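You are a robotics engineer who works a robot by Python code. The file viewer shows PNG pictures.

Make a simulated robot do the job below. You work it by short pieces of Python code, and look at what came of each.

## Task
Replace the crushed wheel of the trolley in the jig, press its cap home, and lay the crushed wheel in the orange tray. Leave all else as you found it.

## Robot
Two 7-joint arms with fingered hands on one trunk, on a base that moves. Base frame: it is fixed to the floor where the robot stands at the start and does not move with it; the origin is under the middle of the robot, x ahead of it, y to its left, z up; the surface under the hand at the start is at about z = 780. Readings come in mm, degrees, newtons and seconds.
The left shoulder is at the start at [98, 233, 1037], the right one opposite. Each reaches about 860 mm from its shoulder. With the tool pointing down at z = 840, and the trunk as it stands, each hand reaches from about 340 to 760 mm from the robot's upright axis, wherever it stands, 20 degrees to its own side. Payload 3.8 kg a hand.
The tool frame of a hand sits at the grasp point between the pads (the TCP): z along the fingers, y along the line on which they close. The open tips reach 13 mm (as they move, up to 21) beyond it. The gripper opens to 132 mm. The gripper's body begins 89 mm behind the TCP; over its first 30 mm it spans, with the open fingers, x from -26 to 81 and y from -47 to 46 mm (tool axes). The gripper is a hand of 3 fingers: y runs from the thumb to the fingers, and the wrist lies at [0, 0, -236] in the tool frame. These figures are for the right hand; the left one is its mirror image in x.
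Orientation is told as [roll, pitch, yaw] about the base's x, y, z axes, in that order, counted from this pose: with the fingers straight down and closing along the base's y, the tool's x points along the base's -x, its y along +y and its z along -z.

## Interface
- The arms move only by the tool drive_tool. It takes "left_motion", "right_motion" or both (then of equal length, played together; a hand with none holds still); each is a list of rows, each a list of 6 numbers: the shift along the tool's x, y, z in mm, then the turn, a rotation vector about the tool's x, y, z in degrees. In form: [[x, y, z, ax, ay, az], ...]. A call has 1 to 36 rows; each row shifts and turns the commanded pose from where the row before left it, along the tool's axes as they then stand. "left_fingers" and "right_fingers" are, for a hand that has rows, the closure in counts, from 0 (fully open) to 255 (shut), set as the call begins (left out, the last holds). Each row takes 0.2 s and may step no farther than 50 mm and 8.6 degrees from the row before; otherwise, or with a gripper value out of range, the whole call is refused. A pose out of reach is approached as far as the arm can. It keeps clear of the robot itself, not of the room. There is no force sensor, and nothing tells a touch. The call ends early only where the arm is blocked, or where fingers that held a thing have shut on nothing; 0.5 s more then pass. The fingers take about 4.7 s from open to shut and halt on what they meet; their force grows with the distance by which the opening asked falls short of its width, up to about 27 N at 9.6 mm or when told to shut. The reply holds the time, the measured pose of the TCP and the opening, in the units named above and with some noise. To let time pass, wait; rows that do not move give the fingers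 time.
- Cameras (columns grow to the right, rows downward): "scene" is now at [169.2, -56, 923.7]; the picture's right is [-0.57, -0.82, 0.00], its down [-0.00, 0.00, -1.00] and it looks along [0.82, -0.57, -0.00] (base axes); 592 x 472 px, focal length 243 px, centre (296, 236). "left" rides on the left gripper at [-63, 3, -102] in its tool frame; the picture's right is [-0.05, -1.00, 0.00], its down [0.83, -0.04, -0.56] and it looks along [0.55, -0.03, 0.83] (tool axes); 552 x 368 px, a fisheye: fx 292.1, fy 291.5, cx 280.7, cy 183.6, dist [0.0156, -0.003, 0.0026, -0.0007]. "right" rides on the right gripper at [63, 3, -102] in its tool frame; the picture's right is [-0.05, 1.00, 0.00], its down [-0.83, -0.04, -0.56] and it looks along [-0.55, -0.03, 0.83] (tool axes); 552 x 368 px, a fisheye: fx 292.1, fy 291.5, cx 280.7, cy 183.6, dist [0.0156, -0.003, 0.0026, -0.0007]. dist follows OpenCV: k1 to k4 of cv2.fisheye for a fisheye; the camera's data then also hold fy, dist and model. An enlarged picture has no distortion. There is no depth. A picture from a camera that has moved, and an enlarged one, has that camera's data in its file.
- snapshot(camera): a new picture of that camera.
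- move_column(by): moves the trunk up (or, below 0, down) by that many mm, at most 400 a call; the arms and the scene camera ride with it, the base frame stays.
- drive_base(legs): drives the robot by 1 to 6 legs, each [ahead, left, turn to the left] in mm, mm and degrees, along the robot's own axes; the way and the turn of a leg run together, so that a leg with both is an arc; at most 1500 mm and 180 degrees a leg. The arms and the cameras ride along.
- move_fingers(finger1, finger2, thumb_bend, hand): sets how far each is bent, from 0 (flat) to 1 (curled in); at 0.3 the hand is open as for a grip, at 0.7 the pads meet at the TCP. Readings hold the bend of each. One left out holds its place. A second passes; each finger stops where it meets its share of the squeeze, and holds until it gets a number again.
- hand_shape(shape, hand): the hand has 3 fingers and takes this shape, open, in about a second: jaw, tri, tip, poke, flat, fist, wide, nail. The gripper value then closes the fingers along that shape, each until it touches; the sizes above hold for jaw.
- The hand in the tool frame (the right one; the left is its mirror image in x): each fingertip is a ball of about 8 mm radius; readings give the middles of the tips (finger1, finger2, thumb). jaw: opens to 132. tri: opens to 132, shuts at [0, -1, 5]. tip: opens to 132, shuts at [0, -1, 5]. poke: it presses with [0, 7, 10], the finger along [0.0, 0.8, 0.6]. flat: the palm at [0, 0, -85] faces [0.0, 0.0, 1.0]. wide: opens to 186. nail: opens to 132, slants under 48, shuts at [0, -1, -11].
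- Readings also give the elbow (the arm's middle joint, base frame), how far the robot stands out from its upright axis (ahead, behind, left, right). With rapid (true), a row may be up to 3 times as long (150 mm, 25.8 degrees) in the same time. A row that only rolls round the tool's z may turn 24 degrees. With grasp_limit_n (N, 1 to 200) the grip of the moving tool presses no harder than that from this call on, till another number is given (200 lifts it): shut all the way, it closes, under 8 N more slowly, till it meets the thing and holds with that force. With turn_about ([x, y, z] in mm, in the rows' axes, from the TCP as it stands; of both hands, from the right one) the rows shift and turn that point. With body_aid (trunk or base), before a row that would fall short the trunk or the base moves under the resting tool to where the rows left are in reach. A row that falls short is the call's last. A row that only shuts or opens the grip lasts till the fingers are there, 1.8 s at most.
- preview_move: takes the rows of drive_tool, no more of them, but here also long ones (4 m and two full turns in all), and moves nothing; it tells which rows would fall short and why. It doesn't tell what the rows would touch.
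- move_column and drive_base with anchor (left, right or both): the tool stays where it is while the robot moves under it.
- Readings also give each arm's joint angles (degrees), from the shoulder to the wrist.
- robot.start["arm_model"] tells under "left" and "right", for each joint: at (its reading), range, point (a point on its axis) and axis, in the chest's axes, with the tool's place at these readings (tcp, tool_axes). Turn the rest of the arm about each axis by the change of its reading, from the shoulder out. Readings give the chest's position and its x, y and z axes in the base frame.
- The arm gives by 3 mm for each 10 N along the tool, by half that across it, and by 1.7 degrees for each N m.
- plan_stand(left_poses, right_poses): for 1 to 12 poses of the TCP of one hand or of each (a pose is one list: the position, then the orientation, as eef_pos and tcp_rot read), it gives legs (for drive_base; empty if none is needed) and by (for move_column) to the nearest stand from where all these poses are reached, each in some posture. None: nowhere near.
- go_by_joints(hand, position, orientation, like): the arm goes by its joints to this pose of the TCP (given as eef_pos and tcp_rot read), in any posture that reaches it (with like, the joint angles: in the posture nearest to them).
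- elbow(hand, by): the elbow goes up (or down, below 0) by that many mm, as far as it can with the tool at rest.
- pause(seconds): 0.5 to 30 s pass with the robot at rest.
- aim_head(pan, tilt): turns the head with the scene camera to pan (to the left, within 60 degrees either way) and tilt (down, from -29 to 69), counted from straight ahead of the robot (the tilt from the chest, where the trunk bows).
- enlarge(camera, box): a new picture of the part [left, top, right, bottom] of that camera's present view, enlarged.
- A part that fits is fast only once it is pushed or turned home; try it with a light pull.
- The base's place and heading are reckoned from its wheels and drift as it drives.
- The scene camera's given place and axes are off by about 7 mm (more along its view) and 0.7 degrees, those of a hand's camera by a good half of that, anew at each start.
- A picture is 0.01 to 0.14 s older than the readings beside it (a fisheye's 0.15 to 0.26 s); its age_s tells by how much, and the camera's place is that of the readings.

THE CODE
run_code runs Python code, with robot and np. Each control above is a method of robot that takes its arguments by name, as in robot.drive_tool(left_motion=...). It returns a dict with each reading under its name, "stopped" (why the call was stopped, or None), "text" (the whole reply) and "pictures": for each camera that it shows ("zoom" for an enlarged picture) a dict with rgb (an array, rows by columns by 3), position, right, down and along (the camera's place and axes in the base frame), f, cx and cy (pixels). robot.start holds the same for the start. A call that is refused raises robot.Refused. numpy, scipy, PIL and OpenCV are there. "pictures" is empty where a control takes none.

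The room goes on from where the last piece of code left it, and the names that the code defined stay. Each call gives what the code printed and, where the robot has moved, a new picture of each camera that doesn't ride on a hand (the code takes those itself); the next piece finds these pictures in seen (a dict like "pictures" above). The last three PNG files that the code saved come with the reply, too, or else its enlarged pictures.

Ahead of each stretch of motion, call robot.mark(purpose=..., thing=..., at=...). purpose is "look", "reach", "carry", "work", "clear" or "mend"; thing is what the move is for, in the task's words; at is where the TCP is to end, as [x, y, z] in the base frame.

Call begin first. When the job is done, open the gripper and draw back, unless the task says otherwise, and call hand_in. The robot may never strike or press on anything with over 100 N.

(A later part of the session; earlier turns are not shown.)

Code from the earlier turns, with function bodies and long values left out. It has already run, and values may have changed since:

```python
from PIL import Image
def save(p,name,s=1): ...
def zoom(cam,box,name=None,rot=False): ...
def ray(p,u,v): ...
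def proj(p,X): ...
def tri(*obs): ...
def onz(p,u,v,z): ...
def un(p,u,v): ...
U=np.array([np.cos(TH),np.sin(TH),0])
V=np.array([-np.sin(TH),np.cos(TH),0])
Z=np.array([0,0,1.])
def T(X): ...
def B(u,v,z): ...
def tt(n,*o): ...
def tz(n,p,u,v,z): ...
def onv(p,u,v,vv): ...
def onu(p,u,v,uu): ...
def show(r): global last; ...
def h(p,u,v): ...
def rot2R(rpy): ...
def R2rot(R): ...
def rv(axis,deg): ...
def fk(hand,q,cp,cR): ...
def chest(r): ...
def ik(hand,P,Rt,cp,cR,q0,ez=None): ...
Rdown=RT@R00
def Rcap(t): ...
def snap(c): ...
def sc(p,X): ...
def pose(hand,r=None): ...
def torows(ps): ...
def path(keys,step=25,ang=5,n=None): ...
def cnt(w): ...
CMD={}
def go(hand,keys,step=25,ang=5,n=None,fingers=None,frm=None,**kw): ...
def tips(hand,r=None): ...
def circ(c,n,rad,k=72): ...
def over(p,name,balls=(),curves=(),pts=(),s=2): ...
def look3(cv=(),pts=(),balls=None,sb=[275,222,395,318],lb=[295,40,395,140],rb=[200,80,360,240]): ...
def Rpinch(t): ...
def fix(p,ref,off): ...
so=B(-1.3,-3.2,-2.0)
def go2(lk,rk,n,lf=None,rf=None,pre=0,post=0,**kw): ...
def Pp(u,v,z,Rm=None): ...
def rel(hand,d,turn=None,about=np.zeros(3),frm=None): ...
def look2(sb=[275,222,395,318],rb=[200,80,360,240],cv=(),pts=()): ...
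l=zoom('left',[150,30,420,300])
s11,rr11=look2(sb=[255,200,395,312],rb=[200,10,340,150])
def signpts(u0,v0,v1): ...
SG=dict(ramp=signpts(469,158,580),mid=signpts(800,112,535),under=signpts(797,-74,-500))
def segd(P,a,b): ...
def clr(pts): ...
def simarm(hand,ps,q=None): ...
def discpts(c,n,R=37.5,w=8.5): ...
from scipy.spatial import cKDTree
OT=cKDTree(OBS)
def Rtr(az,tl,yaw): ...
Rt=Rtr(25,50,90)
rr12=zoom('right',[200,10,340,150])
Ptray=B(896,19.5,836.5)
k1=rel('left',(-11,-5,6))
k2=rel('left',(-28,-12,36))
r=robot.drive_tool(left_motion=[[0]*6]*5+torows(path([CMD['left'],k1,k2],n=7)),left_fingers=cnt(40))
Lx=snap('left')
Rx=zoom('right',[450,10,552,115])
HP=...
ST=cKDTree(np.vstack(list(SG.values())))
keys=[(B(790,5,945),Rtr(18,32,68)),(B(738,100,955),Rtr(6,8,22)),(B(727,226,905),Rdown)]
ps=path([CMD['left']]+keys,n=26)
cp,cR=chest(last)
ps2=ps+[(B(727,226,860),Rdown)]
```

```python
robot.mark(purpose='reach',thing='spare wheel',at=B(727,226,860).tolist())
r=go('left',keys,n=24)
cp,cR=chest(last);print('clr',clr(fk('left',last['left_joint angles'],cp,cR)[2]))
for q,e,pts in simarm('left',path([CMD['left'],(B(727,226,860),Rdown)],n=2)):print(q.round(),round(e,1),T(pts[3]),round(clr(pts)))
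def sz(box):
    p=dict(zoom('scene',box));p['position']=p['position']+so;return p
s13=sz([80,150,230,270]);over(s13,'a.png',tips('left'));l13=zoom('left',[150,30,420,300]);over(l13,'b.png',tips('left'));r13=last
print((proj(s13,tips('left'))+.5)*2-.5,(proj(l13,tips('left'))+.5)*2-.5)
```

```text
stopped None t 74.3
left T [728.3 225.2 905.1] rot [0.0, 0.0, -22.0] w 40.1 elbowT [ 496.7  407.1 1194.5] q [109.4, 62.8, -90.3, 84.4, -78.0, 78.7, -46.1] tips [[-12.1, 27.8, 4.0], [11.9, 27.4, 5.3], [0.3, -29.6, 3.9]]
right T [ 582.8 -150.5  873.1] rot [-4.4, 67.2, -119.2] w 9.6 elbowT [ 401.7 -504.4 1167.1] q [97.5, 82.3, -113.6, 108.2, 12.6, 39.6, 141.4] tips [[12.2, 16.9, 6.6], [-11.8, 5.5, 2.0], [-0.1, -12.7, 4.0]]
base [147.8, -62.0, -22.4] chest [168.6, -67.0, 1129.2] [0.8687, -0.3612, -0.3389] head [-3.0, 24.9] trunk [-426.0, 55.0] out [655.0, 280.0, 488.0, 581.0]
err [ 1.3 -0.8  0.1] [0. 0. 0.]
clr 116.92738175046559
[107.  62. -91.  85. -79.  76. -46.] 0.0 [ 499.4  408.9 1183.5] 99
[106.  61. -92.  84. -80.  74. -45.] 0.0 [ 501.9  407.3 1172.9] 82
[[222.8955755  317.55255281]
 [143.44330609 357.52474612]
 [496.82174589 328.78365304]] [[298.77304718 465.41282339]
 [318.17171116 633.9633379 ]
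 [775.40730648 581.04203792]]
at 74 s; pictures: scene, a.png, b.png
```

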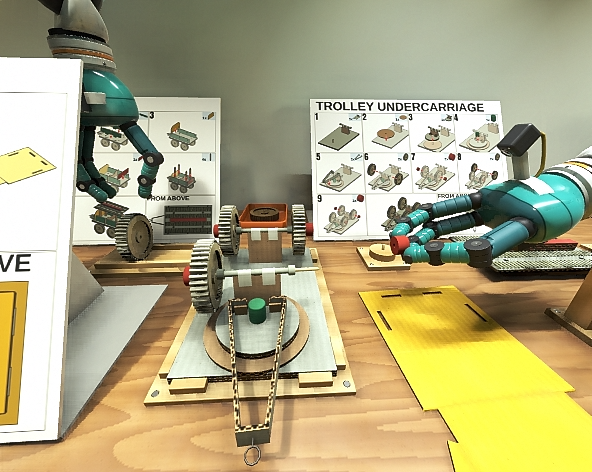

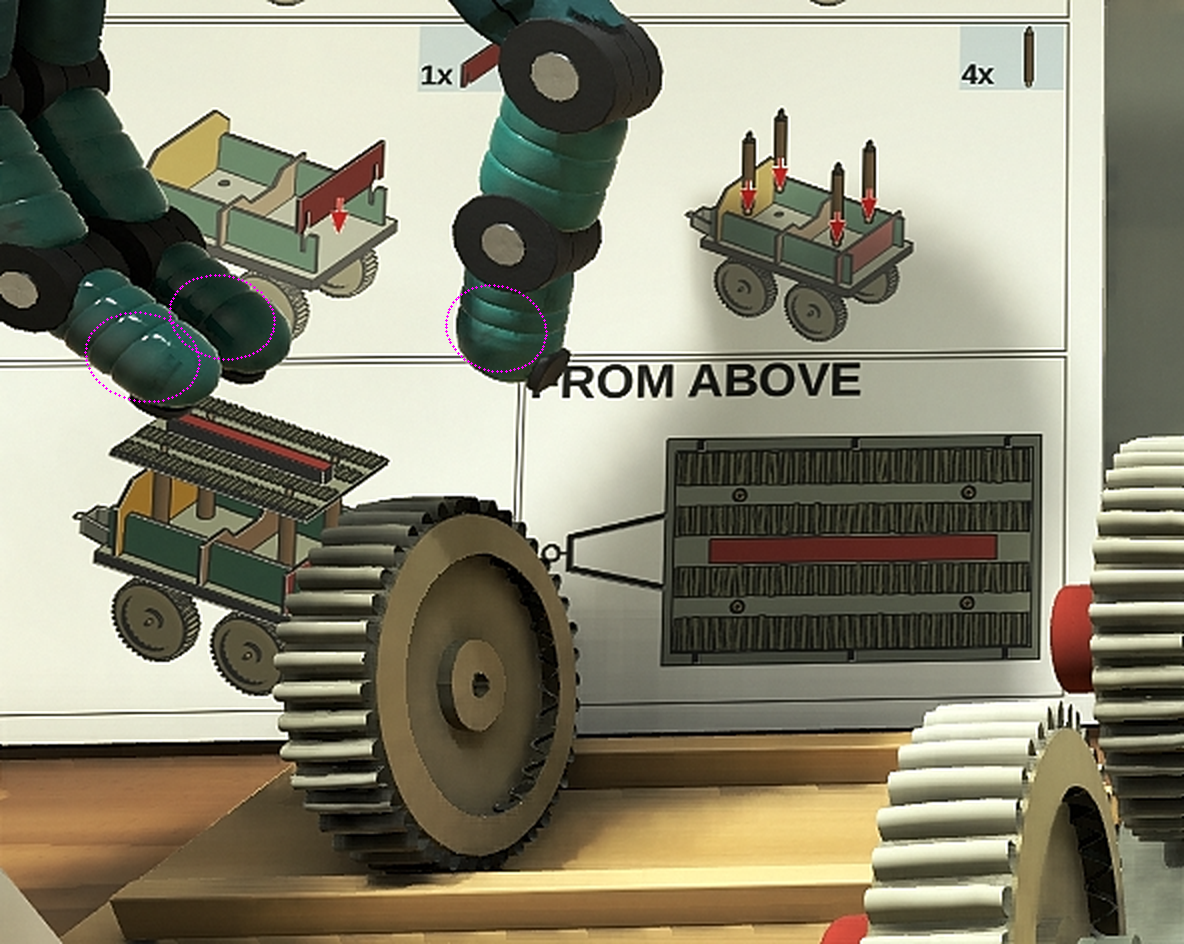

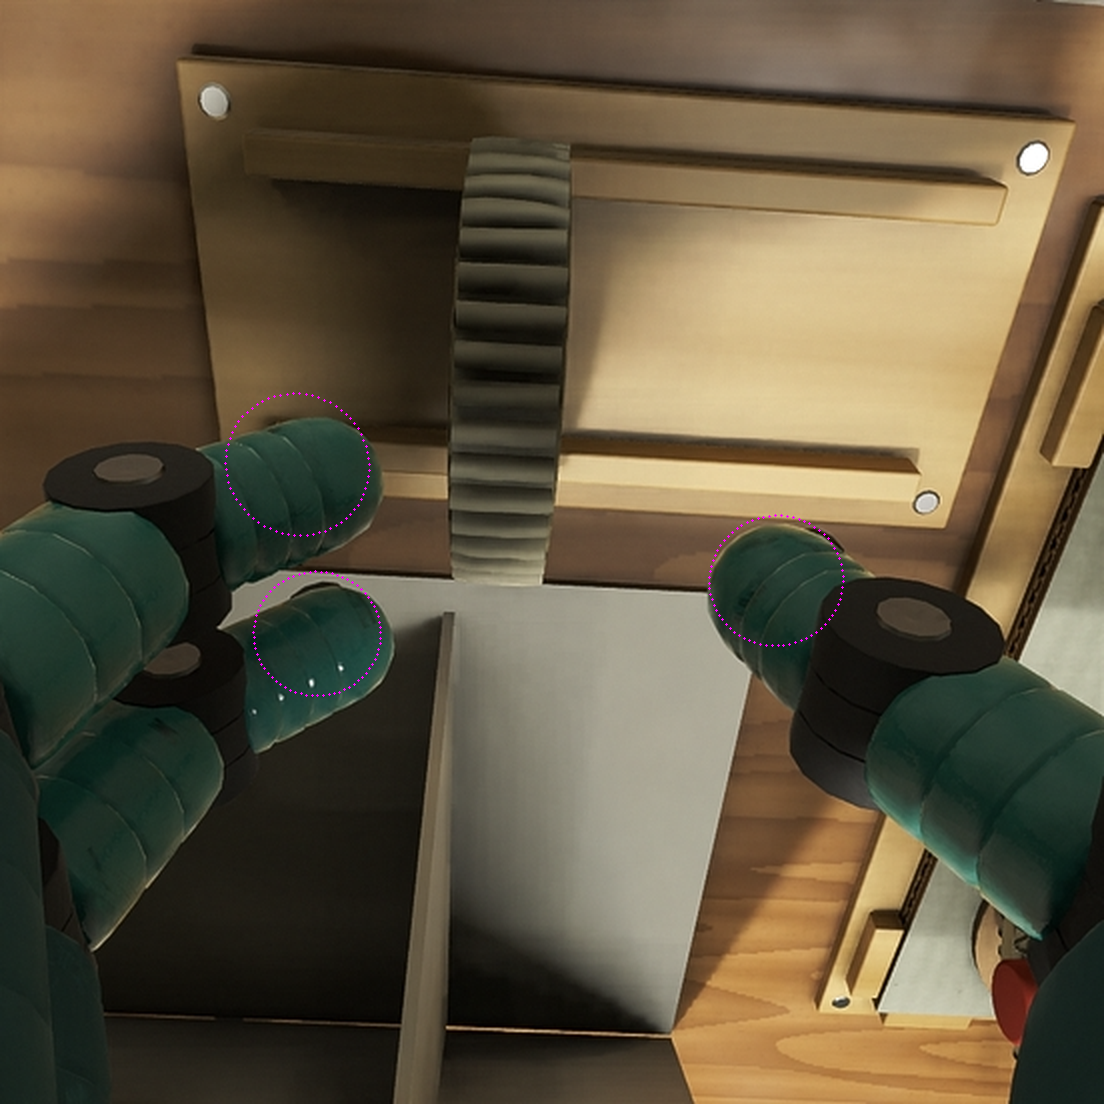

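```python
ta=tt('thumb',h(s13,508,336),h(l13,773,588));tb=tt('f1',h(s13,243,330),h(l13,316,484));tc=tt('f2',h(s13,168,364),h(l13,334,646))
print([T(t) for t in tips('left')])
hb=tt('hub',h(s13,481,685),h(l13,557,360))
off=np.mean(tips('left'),0)-(ta+tb+tc)/3;print('off',T(off),'hub',T(hb+off))
for z in(825,828):
    a=onz(*h(l13,521,140),z);b=onz(*h(l13,497,583),z+15);print(T(a),T(b))
# reference: crushed wheel from the same camera
print(T(onz(*h(l,563,192),850)),T(onz(*h(l,534,633),868)),T(l['position']))
for uv in[(213,101),(1033,158),(927,502)]:tz('screw',*h(l13,*uv),786)
```

```text
thumb [726.8 194.4 900. ] [1.0, 1.0]
f1 [738.3 250.3 899.5] [1.4, 1.4]
f2 [715.3 249.5 899.3] [1.4, 1.4]
[array([740.4, 253. , 901.1]), array([716.4, 252.6, 899.8]), array([728. , 195.6, 901.2])]
hub [730.2 220.2 826.3] [0.9, 0.9]
off [1.4 2.3 1.1] hub [731.6 222.5 827.4]
[765.6 229.2 825. ] [689.9 230.3 840. ]
[765.9 229.1 828. ] [691.6 230.2 843. ]
[620.2 -31.8 850. ] [554.6 -35.6 868. ] [ 646.7  -24.1 1008.3]
screw [764.5 289.7 786. ]
screw [762.6 126.  786. ]
screw [686.1 126.6 786. ]
at 74 s; pictures: none, as the robot has not moved
```

```python
Rs_=rv(Z,-0.4)@Rdown
r=go('left',[(B(730.3,231.2,860.2),Rs_)],n=6,fingers=cnt(26))
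cp,cR=chest(last);print('clr',clr(fk('left',last['left_joint angles'],cp,cR)[2]))
lx=zoom('left',[180,70,380,270]);save(lx,'b.png',2);save(sz([80,150,230,270]),'a.png',2)
```

```text
stopped None t 75.9
left T [730.3 230.4 860.7] rot [0.1, 0.0, -22.5] w 26.6 elbowT [ 500.7  405.6 1171. ] q [105.1, 61.2, -91.1, 83.0, -80.5, 74.7, -47.1] tips [[-12.4, 21.2, 5.6], [12.1, 20.9, 5.6], [0.9, -21.5, 3.9]]
right T [ 582.9 -150.6  873. ] rot [-4.5, 67.2, -119.2] w 9.6 elbowT [ 401.7 -504.4 1167.1] q [97.5, 82.3, -113.6, 108.2, 12.6, 39.6, 141.4] tips [[12.2, 16.9, 6.6], [-11.8, 5.5, 2.0], [-0.1, -12.7, 4.0]]
base [147.8, -62.0, -22.4] chest [168.6, -67.2, 1129.2] [0.8687, -0.3611, -0.339] head [-3.0, 25.0] trunk [-426.0, 55.0] out [658.0, 280.0, 487.0, 581.0]
err [-0.  -0.8  0.5] [ 0.1 -0.  -0.1]
clr 82.73590109329314
at 76 s; pictures: scene, b.png, a.png
```

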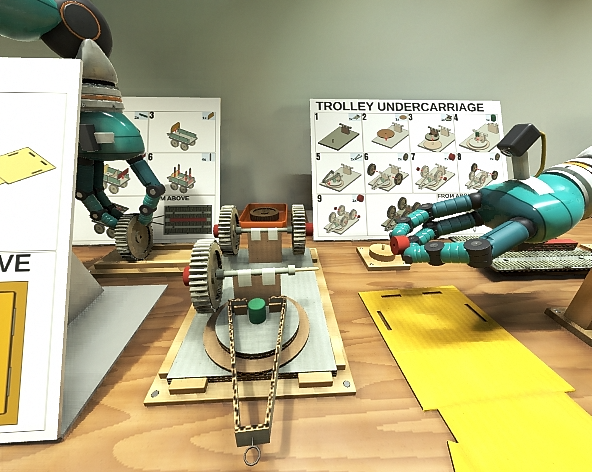

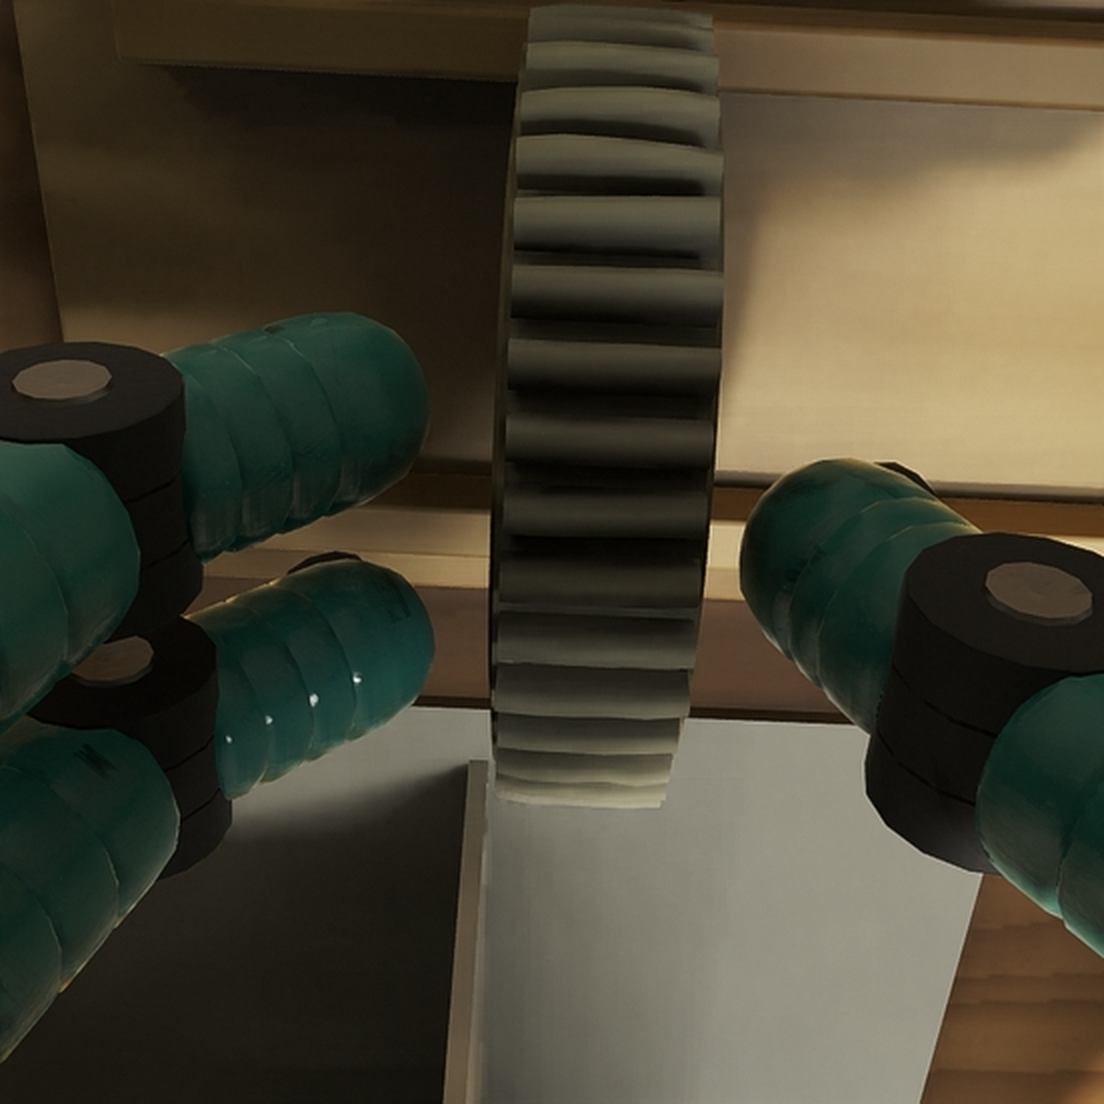

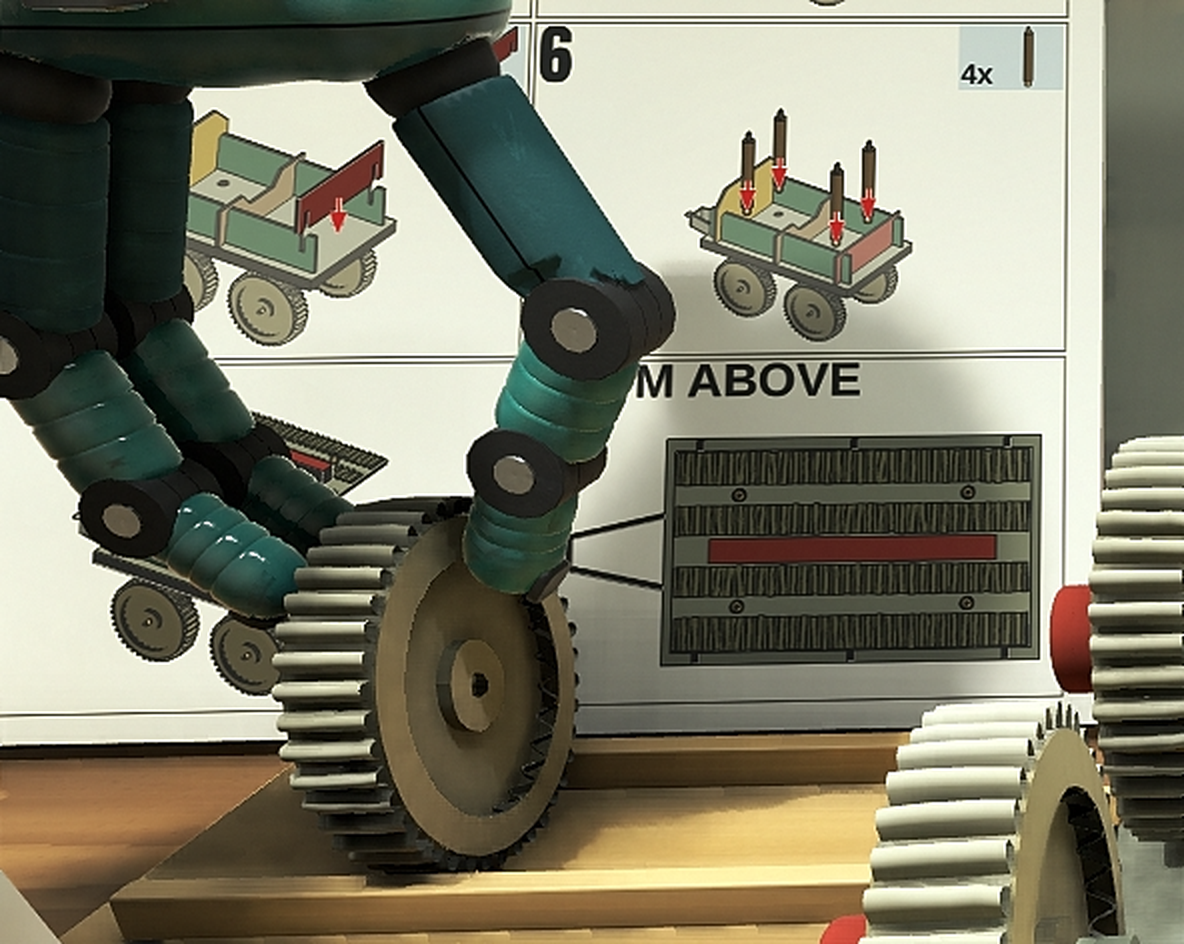

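```python
k=rel('left',(0,-1.0,0))
r=robot.drive_tool(left_motion=torows([CMD['left'],k])+[[0]*6]*5,left_fingers=255,grasp_limit_n=14);show(r);CMD['left']=k
lx=zoom('left',[180,70,380,270]);save(lx,'b.png',2)
keys=[(B(731,226,905),Rs_),(B(729,150,968),Rs_),(B(705,55,975),rv(Z,1)@Rdown),(B(610,-58,965),rv(Z,3)@Rdown),(B(587,-69,925),rv(Z,3.5)@Rdown),(B(585.9,-66,880.8),rv(Z,3.5)@Rdown)]
ps=path([CMD['left']]+keys,n=30)
cp,cR=chest(last)
for (P,Rm),(q,e,pts) in zip(ps[1:],simarm('left',ps)):
    H=P+HP@Rm.T;W=discpts(P+Rm@np.array([0,0,33.5]),Rm[:,1])
    print(T(P),round(e,1),T(pts[3]),'arm',round(clr(pts)),'hand',round(OT.query(H)[0].min()),round(ST.query(H)[0].min()),'wheel',round(OT.query(W)[0].min()))
```

```text
stopped None t 77.2
left T [731.  229.9 861.6] rot [0.1, 0.0, -22.4] w 14.3 elbowT [ 500.7  405.6 1171. ] q [105.1, 61.1, -91.1, 83.0, -80.5, 74.6, -47.0] tips [[-11.6, 15.8, 4.8], [12.0, 15.1, 4.5], [-0.6, -14.6, 4.0]]
right T [ 582.9 -150.6  872.9] rot [-4.5, 67.2, -119.2] w 9.6 elbowT [ 401.7 -504.4 1167.1] q [97.5, 82.3, -113.6, 108.2, 12.6, 39.6, 141.4] tips [[12.2, 16.9, 6.6], [-11.8, 5.5, 2.0], [-0.1, -12.7, 4.0]]
base [147.8, -62.0, -22.4] chest [168.6, -67.2, 1129.2] [0.8687, -0.3611, -0.339] head [-3.0, 25.0] trunk [-426.0, 55.0] out [657.0, 280.0, 486.0, 581.0]
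[730.3 230.1 867.5] 0.0 [ 501.   408.4 1174.7] arm 88 hand 98 70 wheel 137
[730.4 229.6 876.8] 0.0 [ 500.2  408.7 1179. ] arm 95 hand 100 68 wheel 137
[730.6 228.6 887.5] 0.0 [ 499.5  408.6 1183.9] arm 103 hand 103 68 wheel 136
[730.8 227.1 898.8] 0.0 [ 498.9  408.1 1188.9] arm 112 hand 107 69 wheel 134
[731.1 224.6 910.1] 0.0 [ 498.8  406.8 1193.9] arm 121 hand 111 72 wheel 131
[731.4 218.  922.5] 0.0 [ 500.   403.1 1199.2] arm 131 hand 107 72 wheel 125
[731.5 206.7 935.8] 0.0 [ 502.7  396.5 1205. ] arm 141 hand 100 75 wheel 116
[731.3 191.5 948.7] 0.0 [ 506.7  387.2 1210.6] arm 151 hand 92 73 wheel 105
[730.7 173.8 959.7] 0.0 [ 511.3  376.  1215.5] arm 160 hand 86 72 wheel 89
[729.5 155.6 966.8] 0.0 [ 516.   364.4 1218.9] arm 166 hand 80 72 wheel 72
[727.5 137.9 969.6] 0.0 [ 520.4  353.2 1220.4] arm 168 hand 75 70 wheel 56
[724.3 117.8 971.8] 0.0 [ 524.9  340.3 1221.9] arm 170 hand 74 67 wheel 38
[719.6  96.3 973.5] 0.0 [ 529.2  326.5 1223.3] arm 171 hand 75 65 wheel 22
[713.4  75.1 974.6] 0.0 [ 532.6  313.  1224.7] arm 172 hand 80 68 wheel 21
[705.5  55.9 975. ] 0.0 [ 535.1  301.3 1226. ] arm 173 hand 80 75 wheel 20
[695.2  37.7 974.8] 0.0 [ 536.8  290.8 1227.4] arm 174 hand 77 84 wheel 23
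[682.7  18.4 974.3] 0.0 [ 538.2  279.6 1229. ] arm 175 hand 76 94 wheel 38
[ 6.687e+02 -7.000e-01  9.734e+02] 0.0 [ 539.3  268.  1230.6] arm 178 hand 76 107 wheel 26
[654.2 -18.5 972.1] 0.0 [ 539.9  256.8 1232.1] arm 181 hand 78 121 wheel 27
[639.9 -34.  970.5] 0.0 [ 540.1  246.6 1233.3] arm 184 hand 84 135 wheel 32
[626.6 -46.5 968.5] 0.0 [ 540.1  238.3 1234.3] arm 187 hand 85 148 wheel 39
[614.8 -55.3 966.2] 0.0 [ 539.9  232.4 1235. ] arm 189 hand 88 157 wheel 46
[604.3 -60.8 961.5] 0.0 [ 540.   228.9 1234.5] arm 189 hand 90 161 wheel 45
[594.1 -65.7 947.8] 0.0 [ 541.4  225.2 1229.3] arm 183 hand 86 166 wheel 31
[587.8 -68.6 931.9] 0.0 [ 543.1  222.2 1222.1] arm 175 hand 73 169 wheel 17
[587.  -68.9 918.9] 0.0 [ 544.7  221.  1215.4] arm 167 hand 61 170 wheel 11
[586.8 -68.4 907.2] 0.0 [ 546.   220.5 1209.3] arm 159 hand 50 170 wheel 11
[586.5 -67.6 896.8] 0.0 [ 547.   220.3 1203.8] arm 153 hand 41 169 wheel 12
[586.2 -66.7 887.9] 0.0 [ 547.9  220.3 1199. ] arm 147 hand 33 168 wheel 8
[585.9 -66.  880.8] 0.0 [ 548.5  220.3 1195.2] arm 142 hand 28 168 wheel 10
at 77 s; pictures: scene, b.png
```

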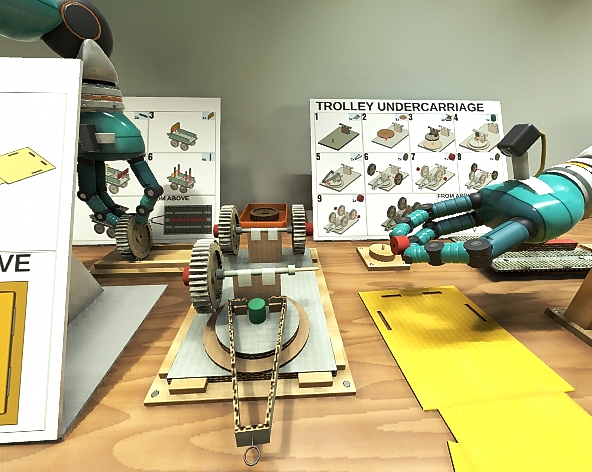

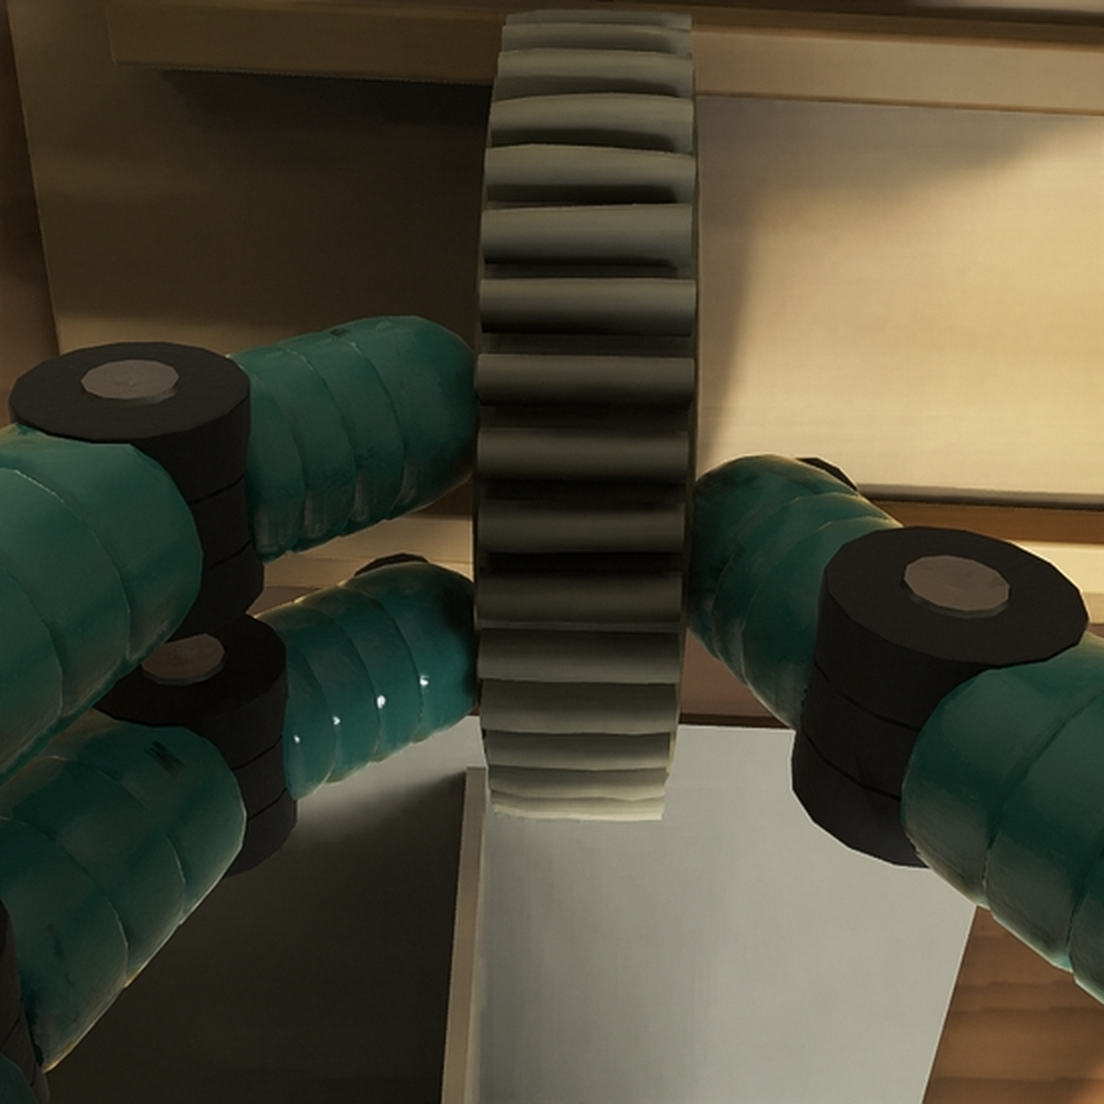

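```python
SB=[270,230,370,310];RB=[220,30,320,130]
sAx=sz(SB);rAx=zoom('right',RB)
robot.mark(purpose='carry',thing='spare wheel to the axle',at=B(585.9,-66,880.8).tolist())
r=go('left',keys,n=30)
s14=sz(SB);rr14=zoom('right',RB);l14=zoom('left',[180,70,380,270]);r14=last
def cat(ps,name,s=1.5):
    ims=[Image.fromarray(np.asarray(p['rgb']).astype(np.uint8)) for p in ps];ims=[i.resize((int(i.width*s),int(i.height*s)),Image.LANCZOS) for i in ims]
    W=Image.new('RGB',(sum(i.width for i in ims),max(i.height for i in ims)));x=0
    for i in ims:W.paste(i,(x,0));x+=i.width
    W.save(name)
save(s14,'a.png',2);cat([rAx,rr14],'c.png',1);save(l14,'b.png',2)
```

```text
stopped None t 83.7
left T [587.3 -66.  882.1] rot [-0.1, -0.1, -18.6] w 14.3 elbowT [ 549.9  222.6 1196.6] q [118.8, 29.0, -91.5, 93.7, -79.6, 73.6, 1.5] tips [[-11.6, 15.8, 4.8], [12.3, 14.1, 4.6], [-0.6, -14.6, 4.0]]
right T [ 583.  -150.6  873. ] rot [-4.4, 67.2, -119.2] w 9.6 elbowT [ 401.7 -504.4 1167.1] q [97.5, 82.3, -113.6, 108.2, 12.6, 39.6, 141.4] tips [[12.2, 16.9, 6.6], [-11.8, 5.5, 2.0], [-0.1, -12.7, 4.0]]
base [147.8, -62.0, -22.4] chest [168.6, -67.1, 1129.3] [0.8688, -0.3611, -0.3387] head [-3.0, 25.0] trunk [-426.0, 55.0] out [517.0, 280.0, 308.0, 581.0]
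err [ 1.4 -0.   1.3] [-0.1 -0.1 -0.1]
at 84 s; pictures: scene, a.png, c.png, b.png
```

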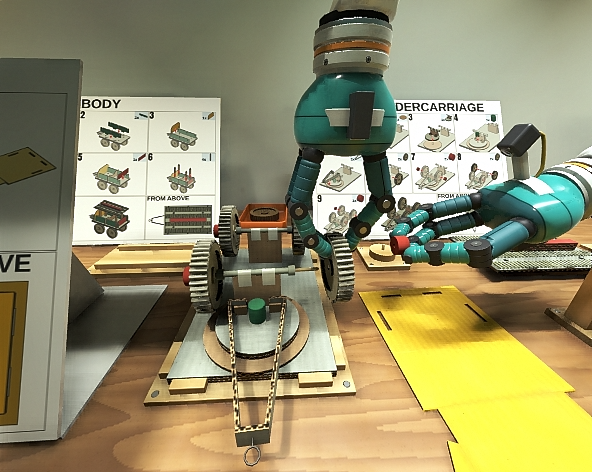

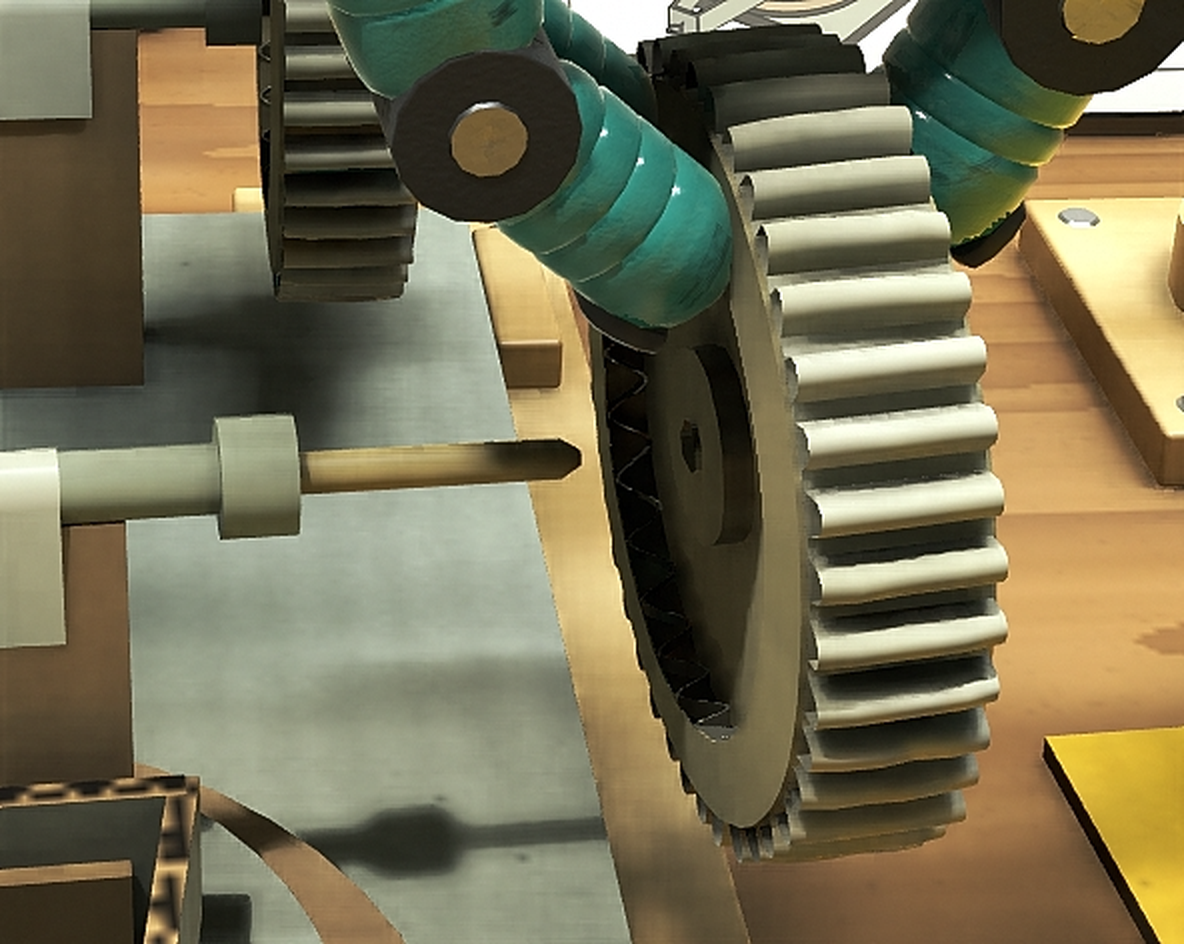

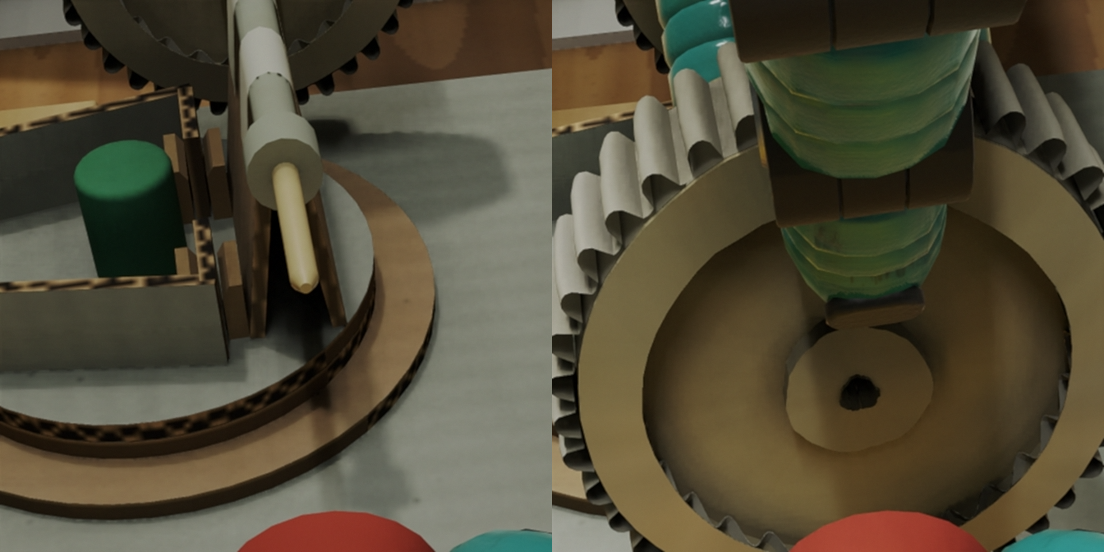

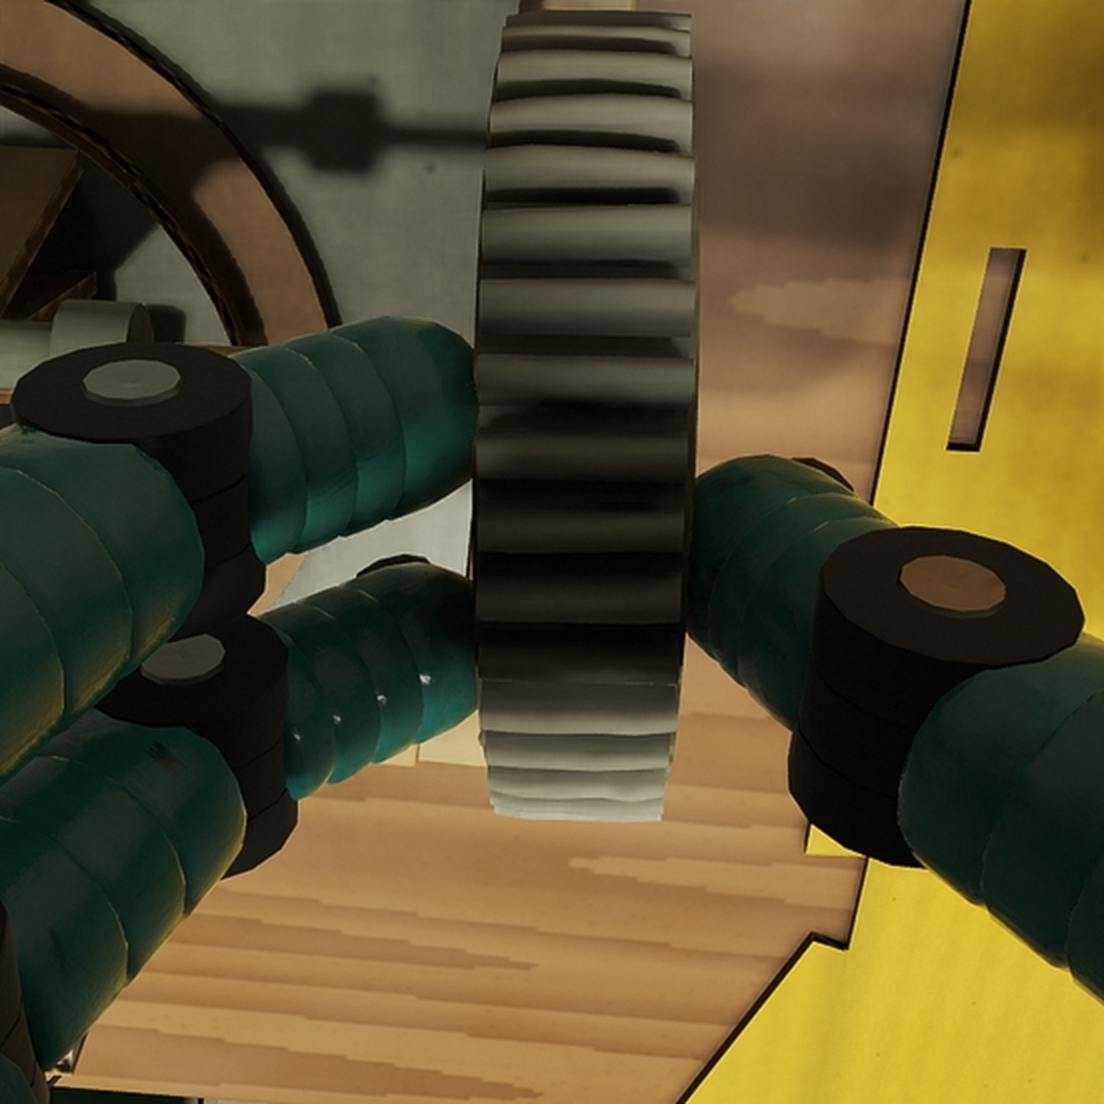

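```python
def tri_off(obs):
    A=np.zeros((3,3));b=np.zeros(3);rs=[]
    for o_,off in obs:
        o,d=ray(*o_);o=o-off;rs.append((o,d));M=np.eye(3)-np.outer(d,d);A+=M;b+=M@o
    X=np.linalg.solve(A,b);return X,[round(float(np.linalg.norm(np.cross(X-o,d))),2) for o,d in rs]
def TT(X): return np.array([X@U,X@V,X[2]]).round(2)
O=np.zeros(3)
rA_=fix(rAx,rr14,O)
col,e1=tri_off([(h(s14,296,475),O),((rA_,284.5,173),O)]);tip,e2=tri_off([(h(s14,581,457),O),((rA_,304.5,287),O)])
ax=(tip-col)/np.linalg.norm(tip-col);print(TT(col),e1,TT(tip),e2,TT(ax*57.3))
a=onz(*h(s14,60,487),tip[2]);b=onz(*h(s14,581,457),tip[2]);print('yaw by scene',TT((b-a)/np.linalg.norm(b-a)*57.3))
a=onz(rA_,256,10,tip[2]);b=onz(rA_,304.5,287,tip[2]);print('yaw by right',TT((b-a)/np.linalg.norm(b-a)*57.3))
n=rv(Z,5.6)@rv(U,-1.3)@(-V)
hi,e=tri_off([(h(s14,690,446),O),((rr14,308,390.5),16.4*n)]);print('hole',TT(hi),e,TT(n*57.3))
axd=rv(Z,3.6)@(-V);d=hi-tip;print('gap',d@axd,'lateral',TT(d-axd*(d@axd)))
# reference: crushed wheel just off the axle
s_=fix(s11,s14,O);r_=fix(rr11,rr14,O);r2_=fix(rr12,rr14,O)
t0,_=tri_off([(h(s_,542,573),O),((rA_,304.5,287),O)]);h0,e=tri_off([(h(s_,591,576),O),(h(r_,619,741),16.4*axd)]);d=h0-t0;print('ref gap',d@axd,TT(d-axd*(d@axd)),e)
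cv=[circ(hi,n,k) for k in(34.6,26.3,9.3)];over(s14,'a.png',curves=cv)
cv=[circ(hi+16.4*n,n,k) for k in(34.6,26.3,9.3)];over(rr14,'c.png',curves=cv)
```

```text
[583.01 -22.5  849.03] [0.44, 0.44] [584.55 -49.44 848.53] [0.04, 0.04] [  3.25 -57.2   -1.06]
yaw by scene [  2.48 -57.25   0.  ]
yaw by right [  2.73 -57.23   0.  ]
hole [582.03 -58.99 851.13] [0.23, 0.23] [  5.59 -57.01   1.3 ]
gap 9.374137501070297 lateral [-3.1 -0.2  2.6]
ref gap 6.038549911292388 [-0.91 -0.06  0.13] [0.18, 0.18]
at 84 s; pictures: a.png, c.png
```

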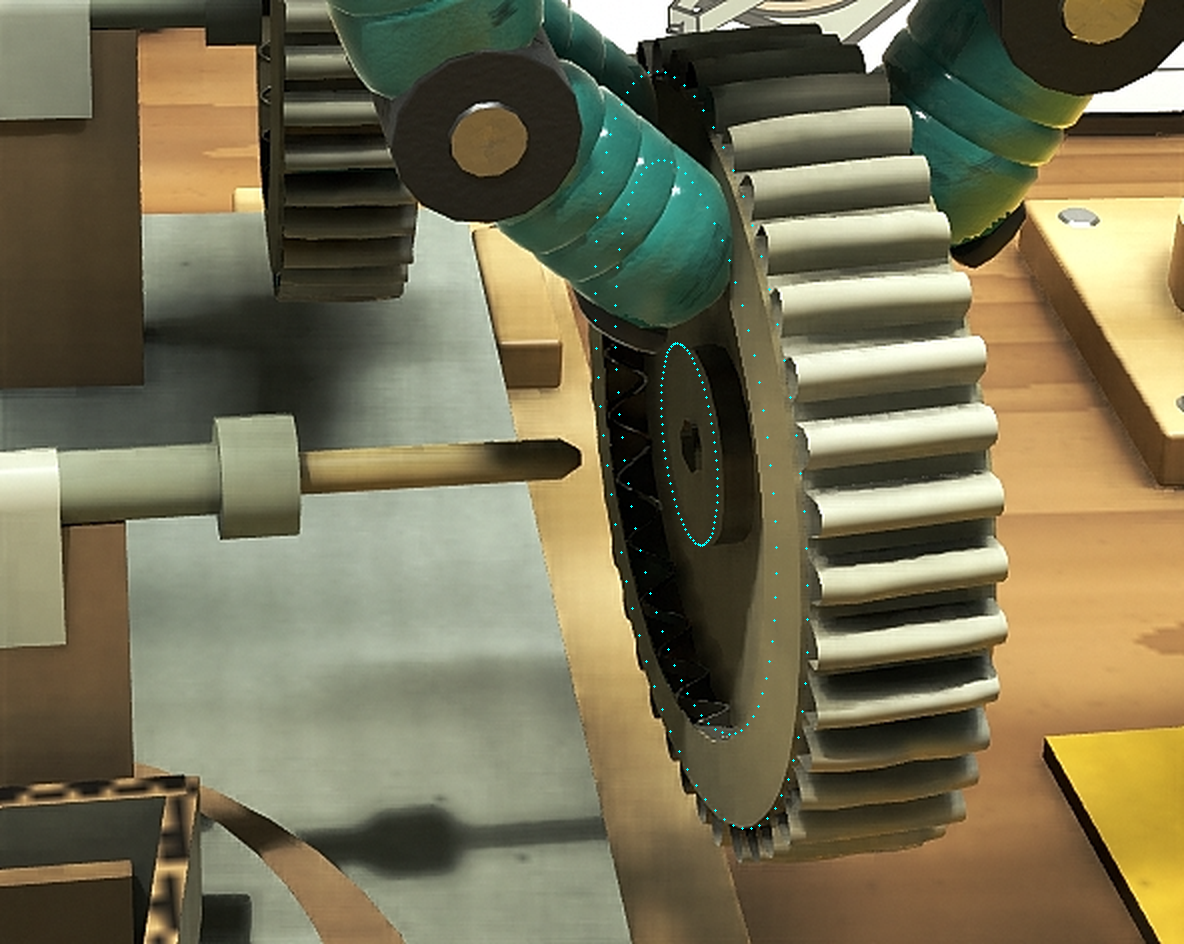

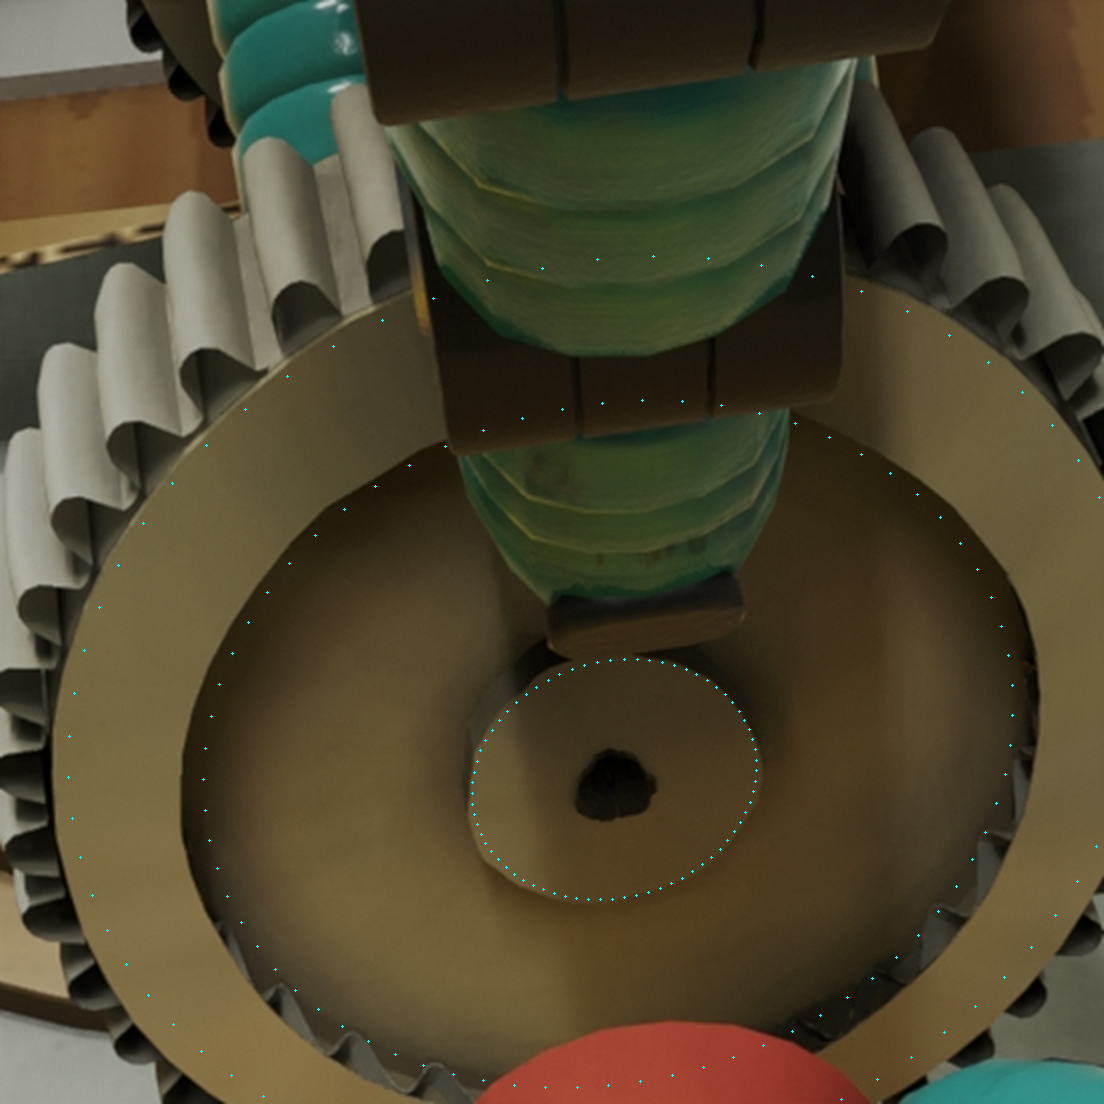

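```python
p,Rm=pose('left');hole_t=Rm.T@(hi-p);print(hole_t)
k=rel('left',(2.3,7,-2.4),rv(Z,-1.8)@rv(U,1.0),hole_t)
r=go('left',[k],n=4)
s15=sz(SB);rr15=zoom('right',RB);save(s15,'a.png',2);save(rr15,'c.png',2)
```

```text
[ 4.88725044  7.36596586 30.94663117]
stopped None t 84.9
left T [588.7 -61.  880. ] rot [0.7, -0.1, -20.5] w 14.3 elbowT [ 545.6  221.7 1197.4] q [118.6, 29.2, -91.9, 93.6, -79.9, 74.0, -0.7] tips [[-11.6, 15.8, 4.8], [12.3, 14.1, 4.6], [-0.6, -14.6, 4.0]]
right T [ 582.9 -150.6  872.9] rot [-4.5, 67.2, -119.2] w 9.6 elbowT [ 401.7 -504.4 1167.1] q [97.5, 82.3, -113.6, 108.2, 12.6, 39.6, 141.4] tips [[12.2, 16.9, 6.6], [-11.8, 5.5, 2.0], [-0.1, -12.7, 4.0]]
base [147.8, -62.1, -22.4] chest [168.6, -67.2, 1129.3] [0.8688, -0.3611, -0.3387] head [-3.0, 25.0] trunk [-426.0, 55.0] out [518.0, 280.0, 308.0, 581.0]
err [ 0.8 -1.3  1.7] [-0.3 -0.  -0.2]
at 85 s; pictures: scene, a.png, c.png
```

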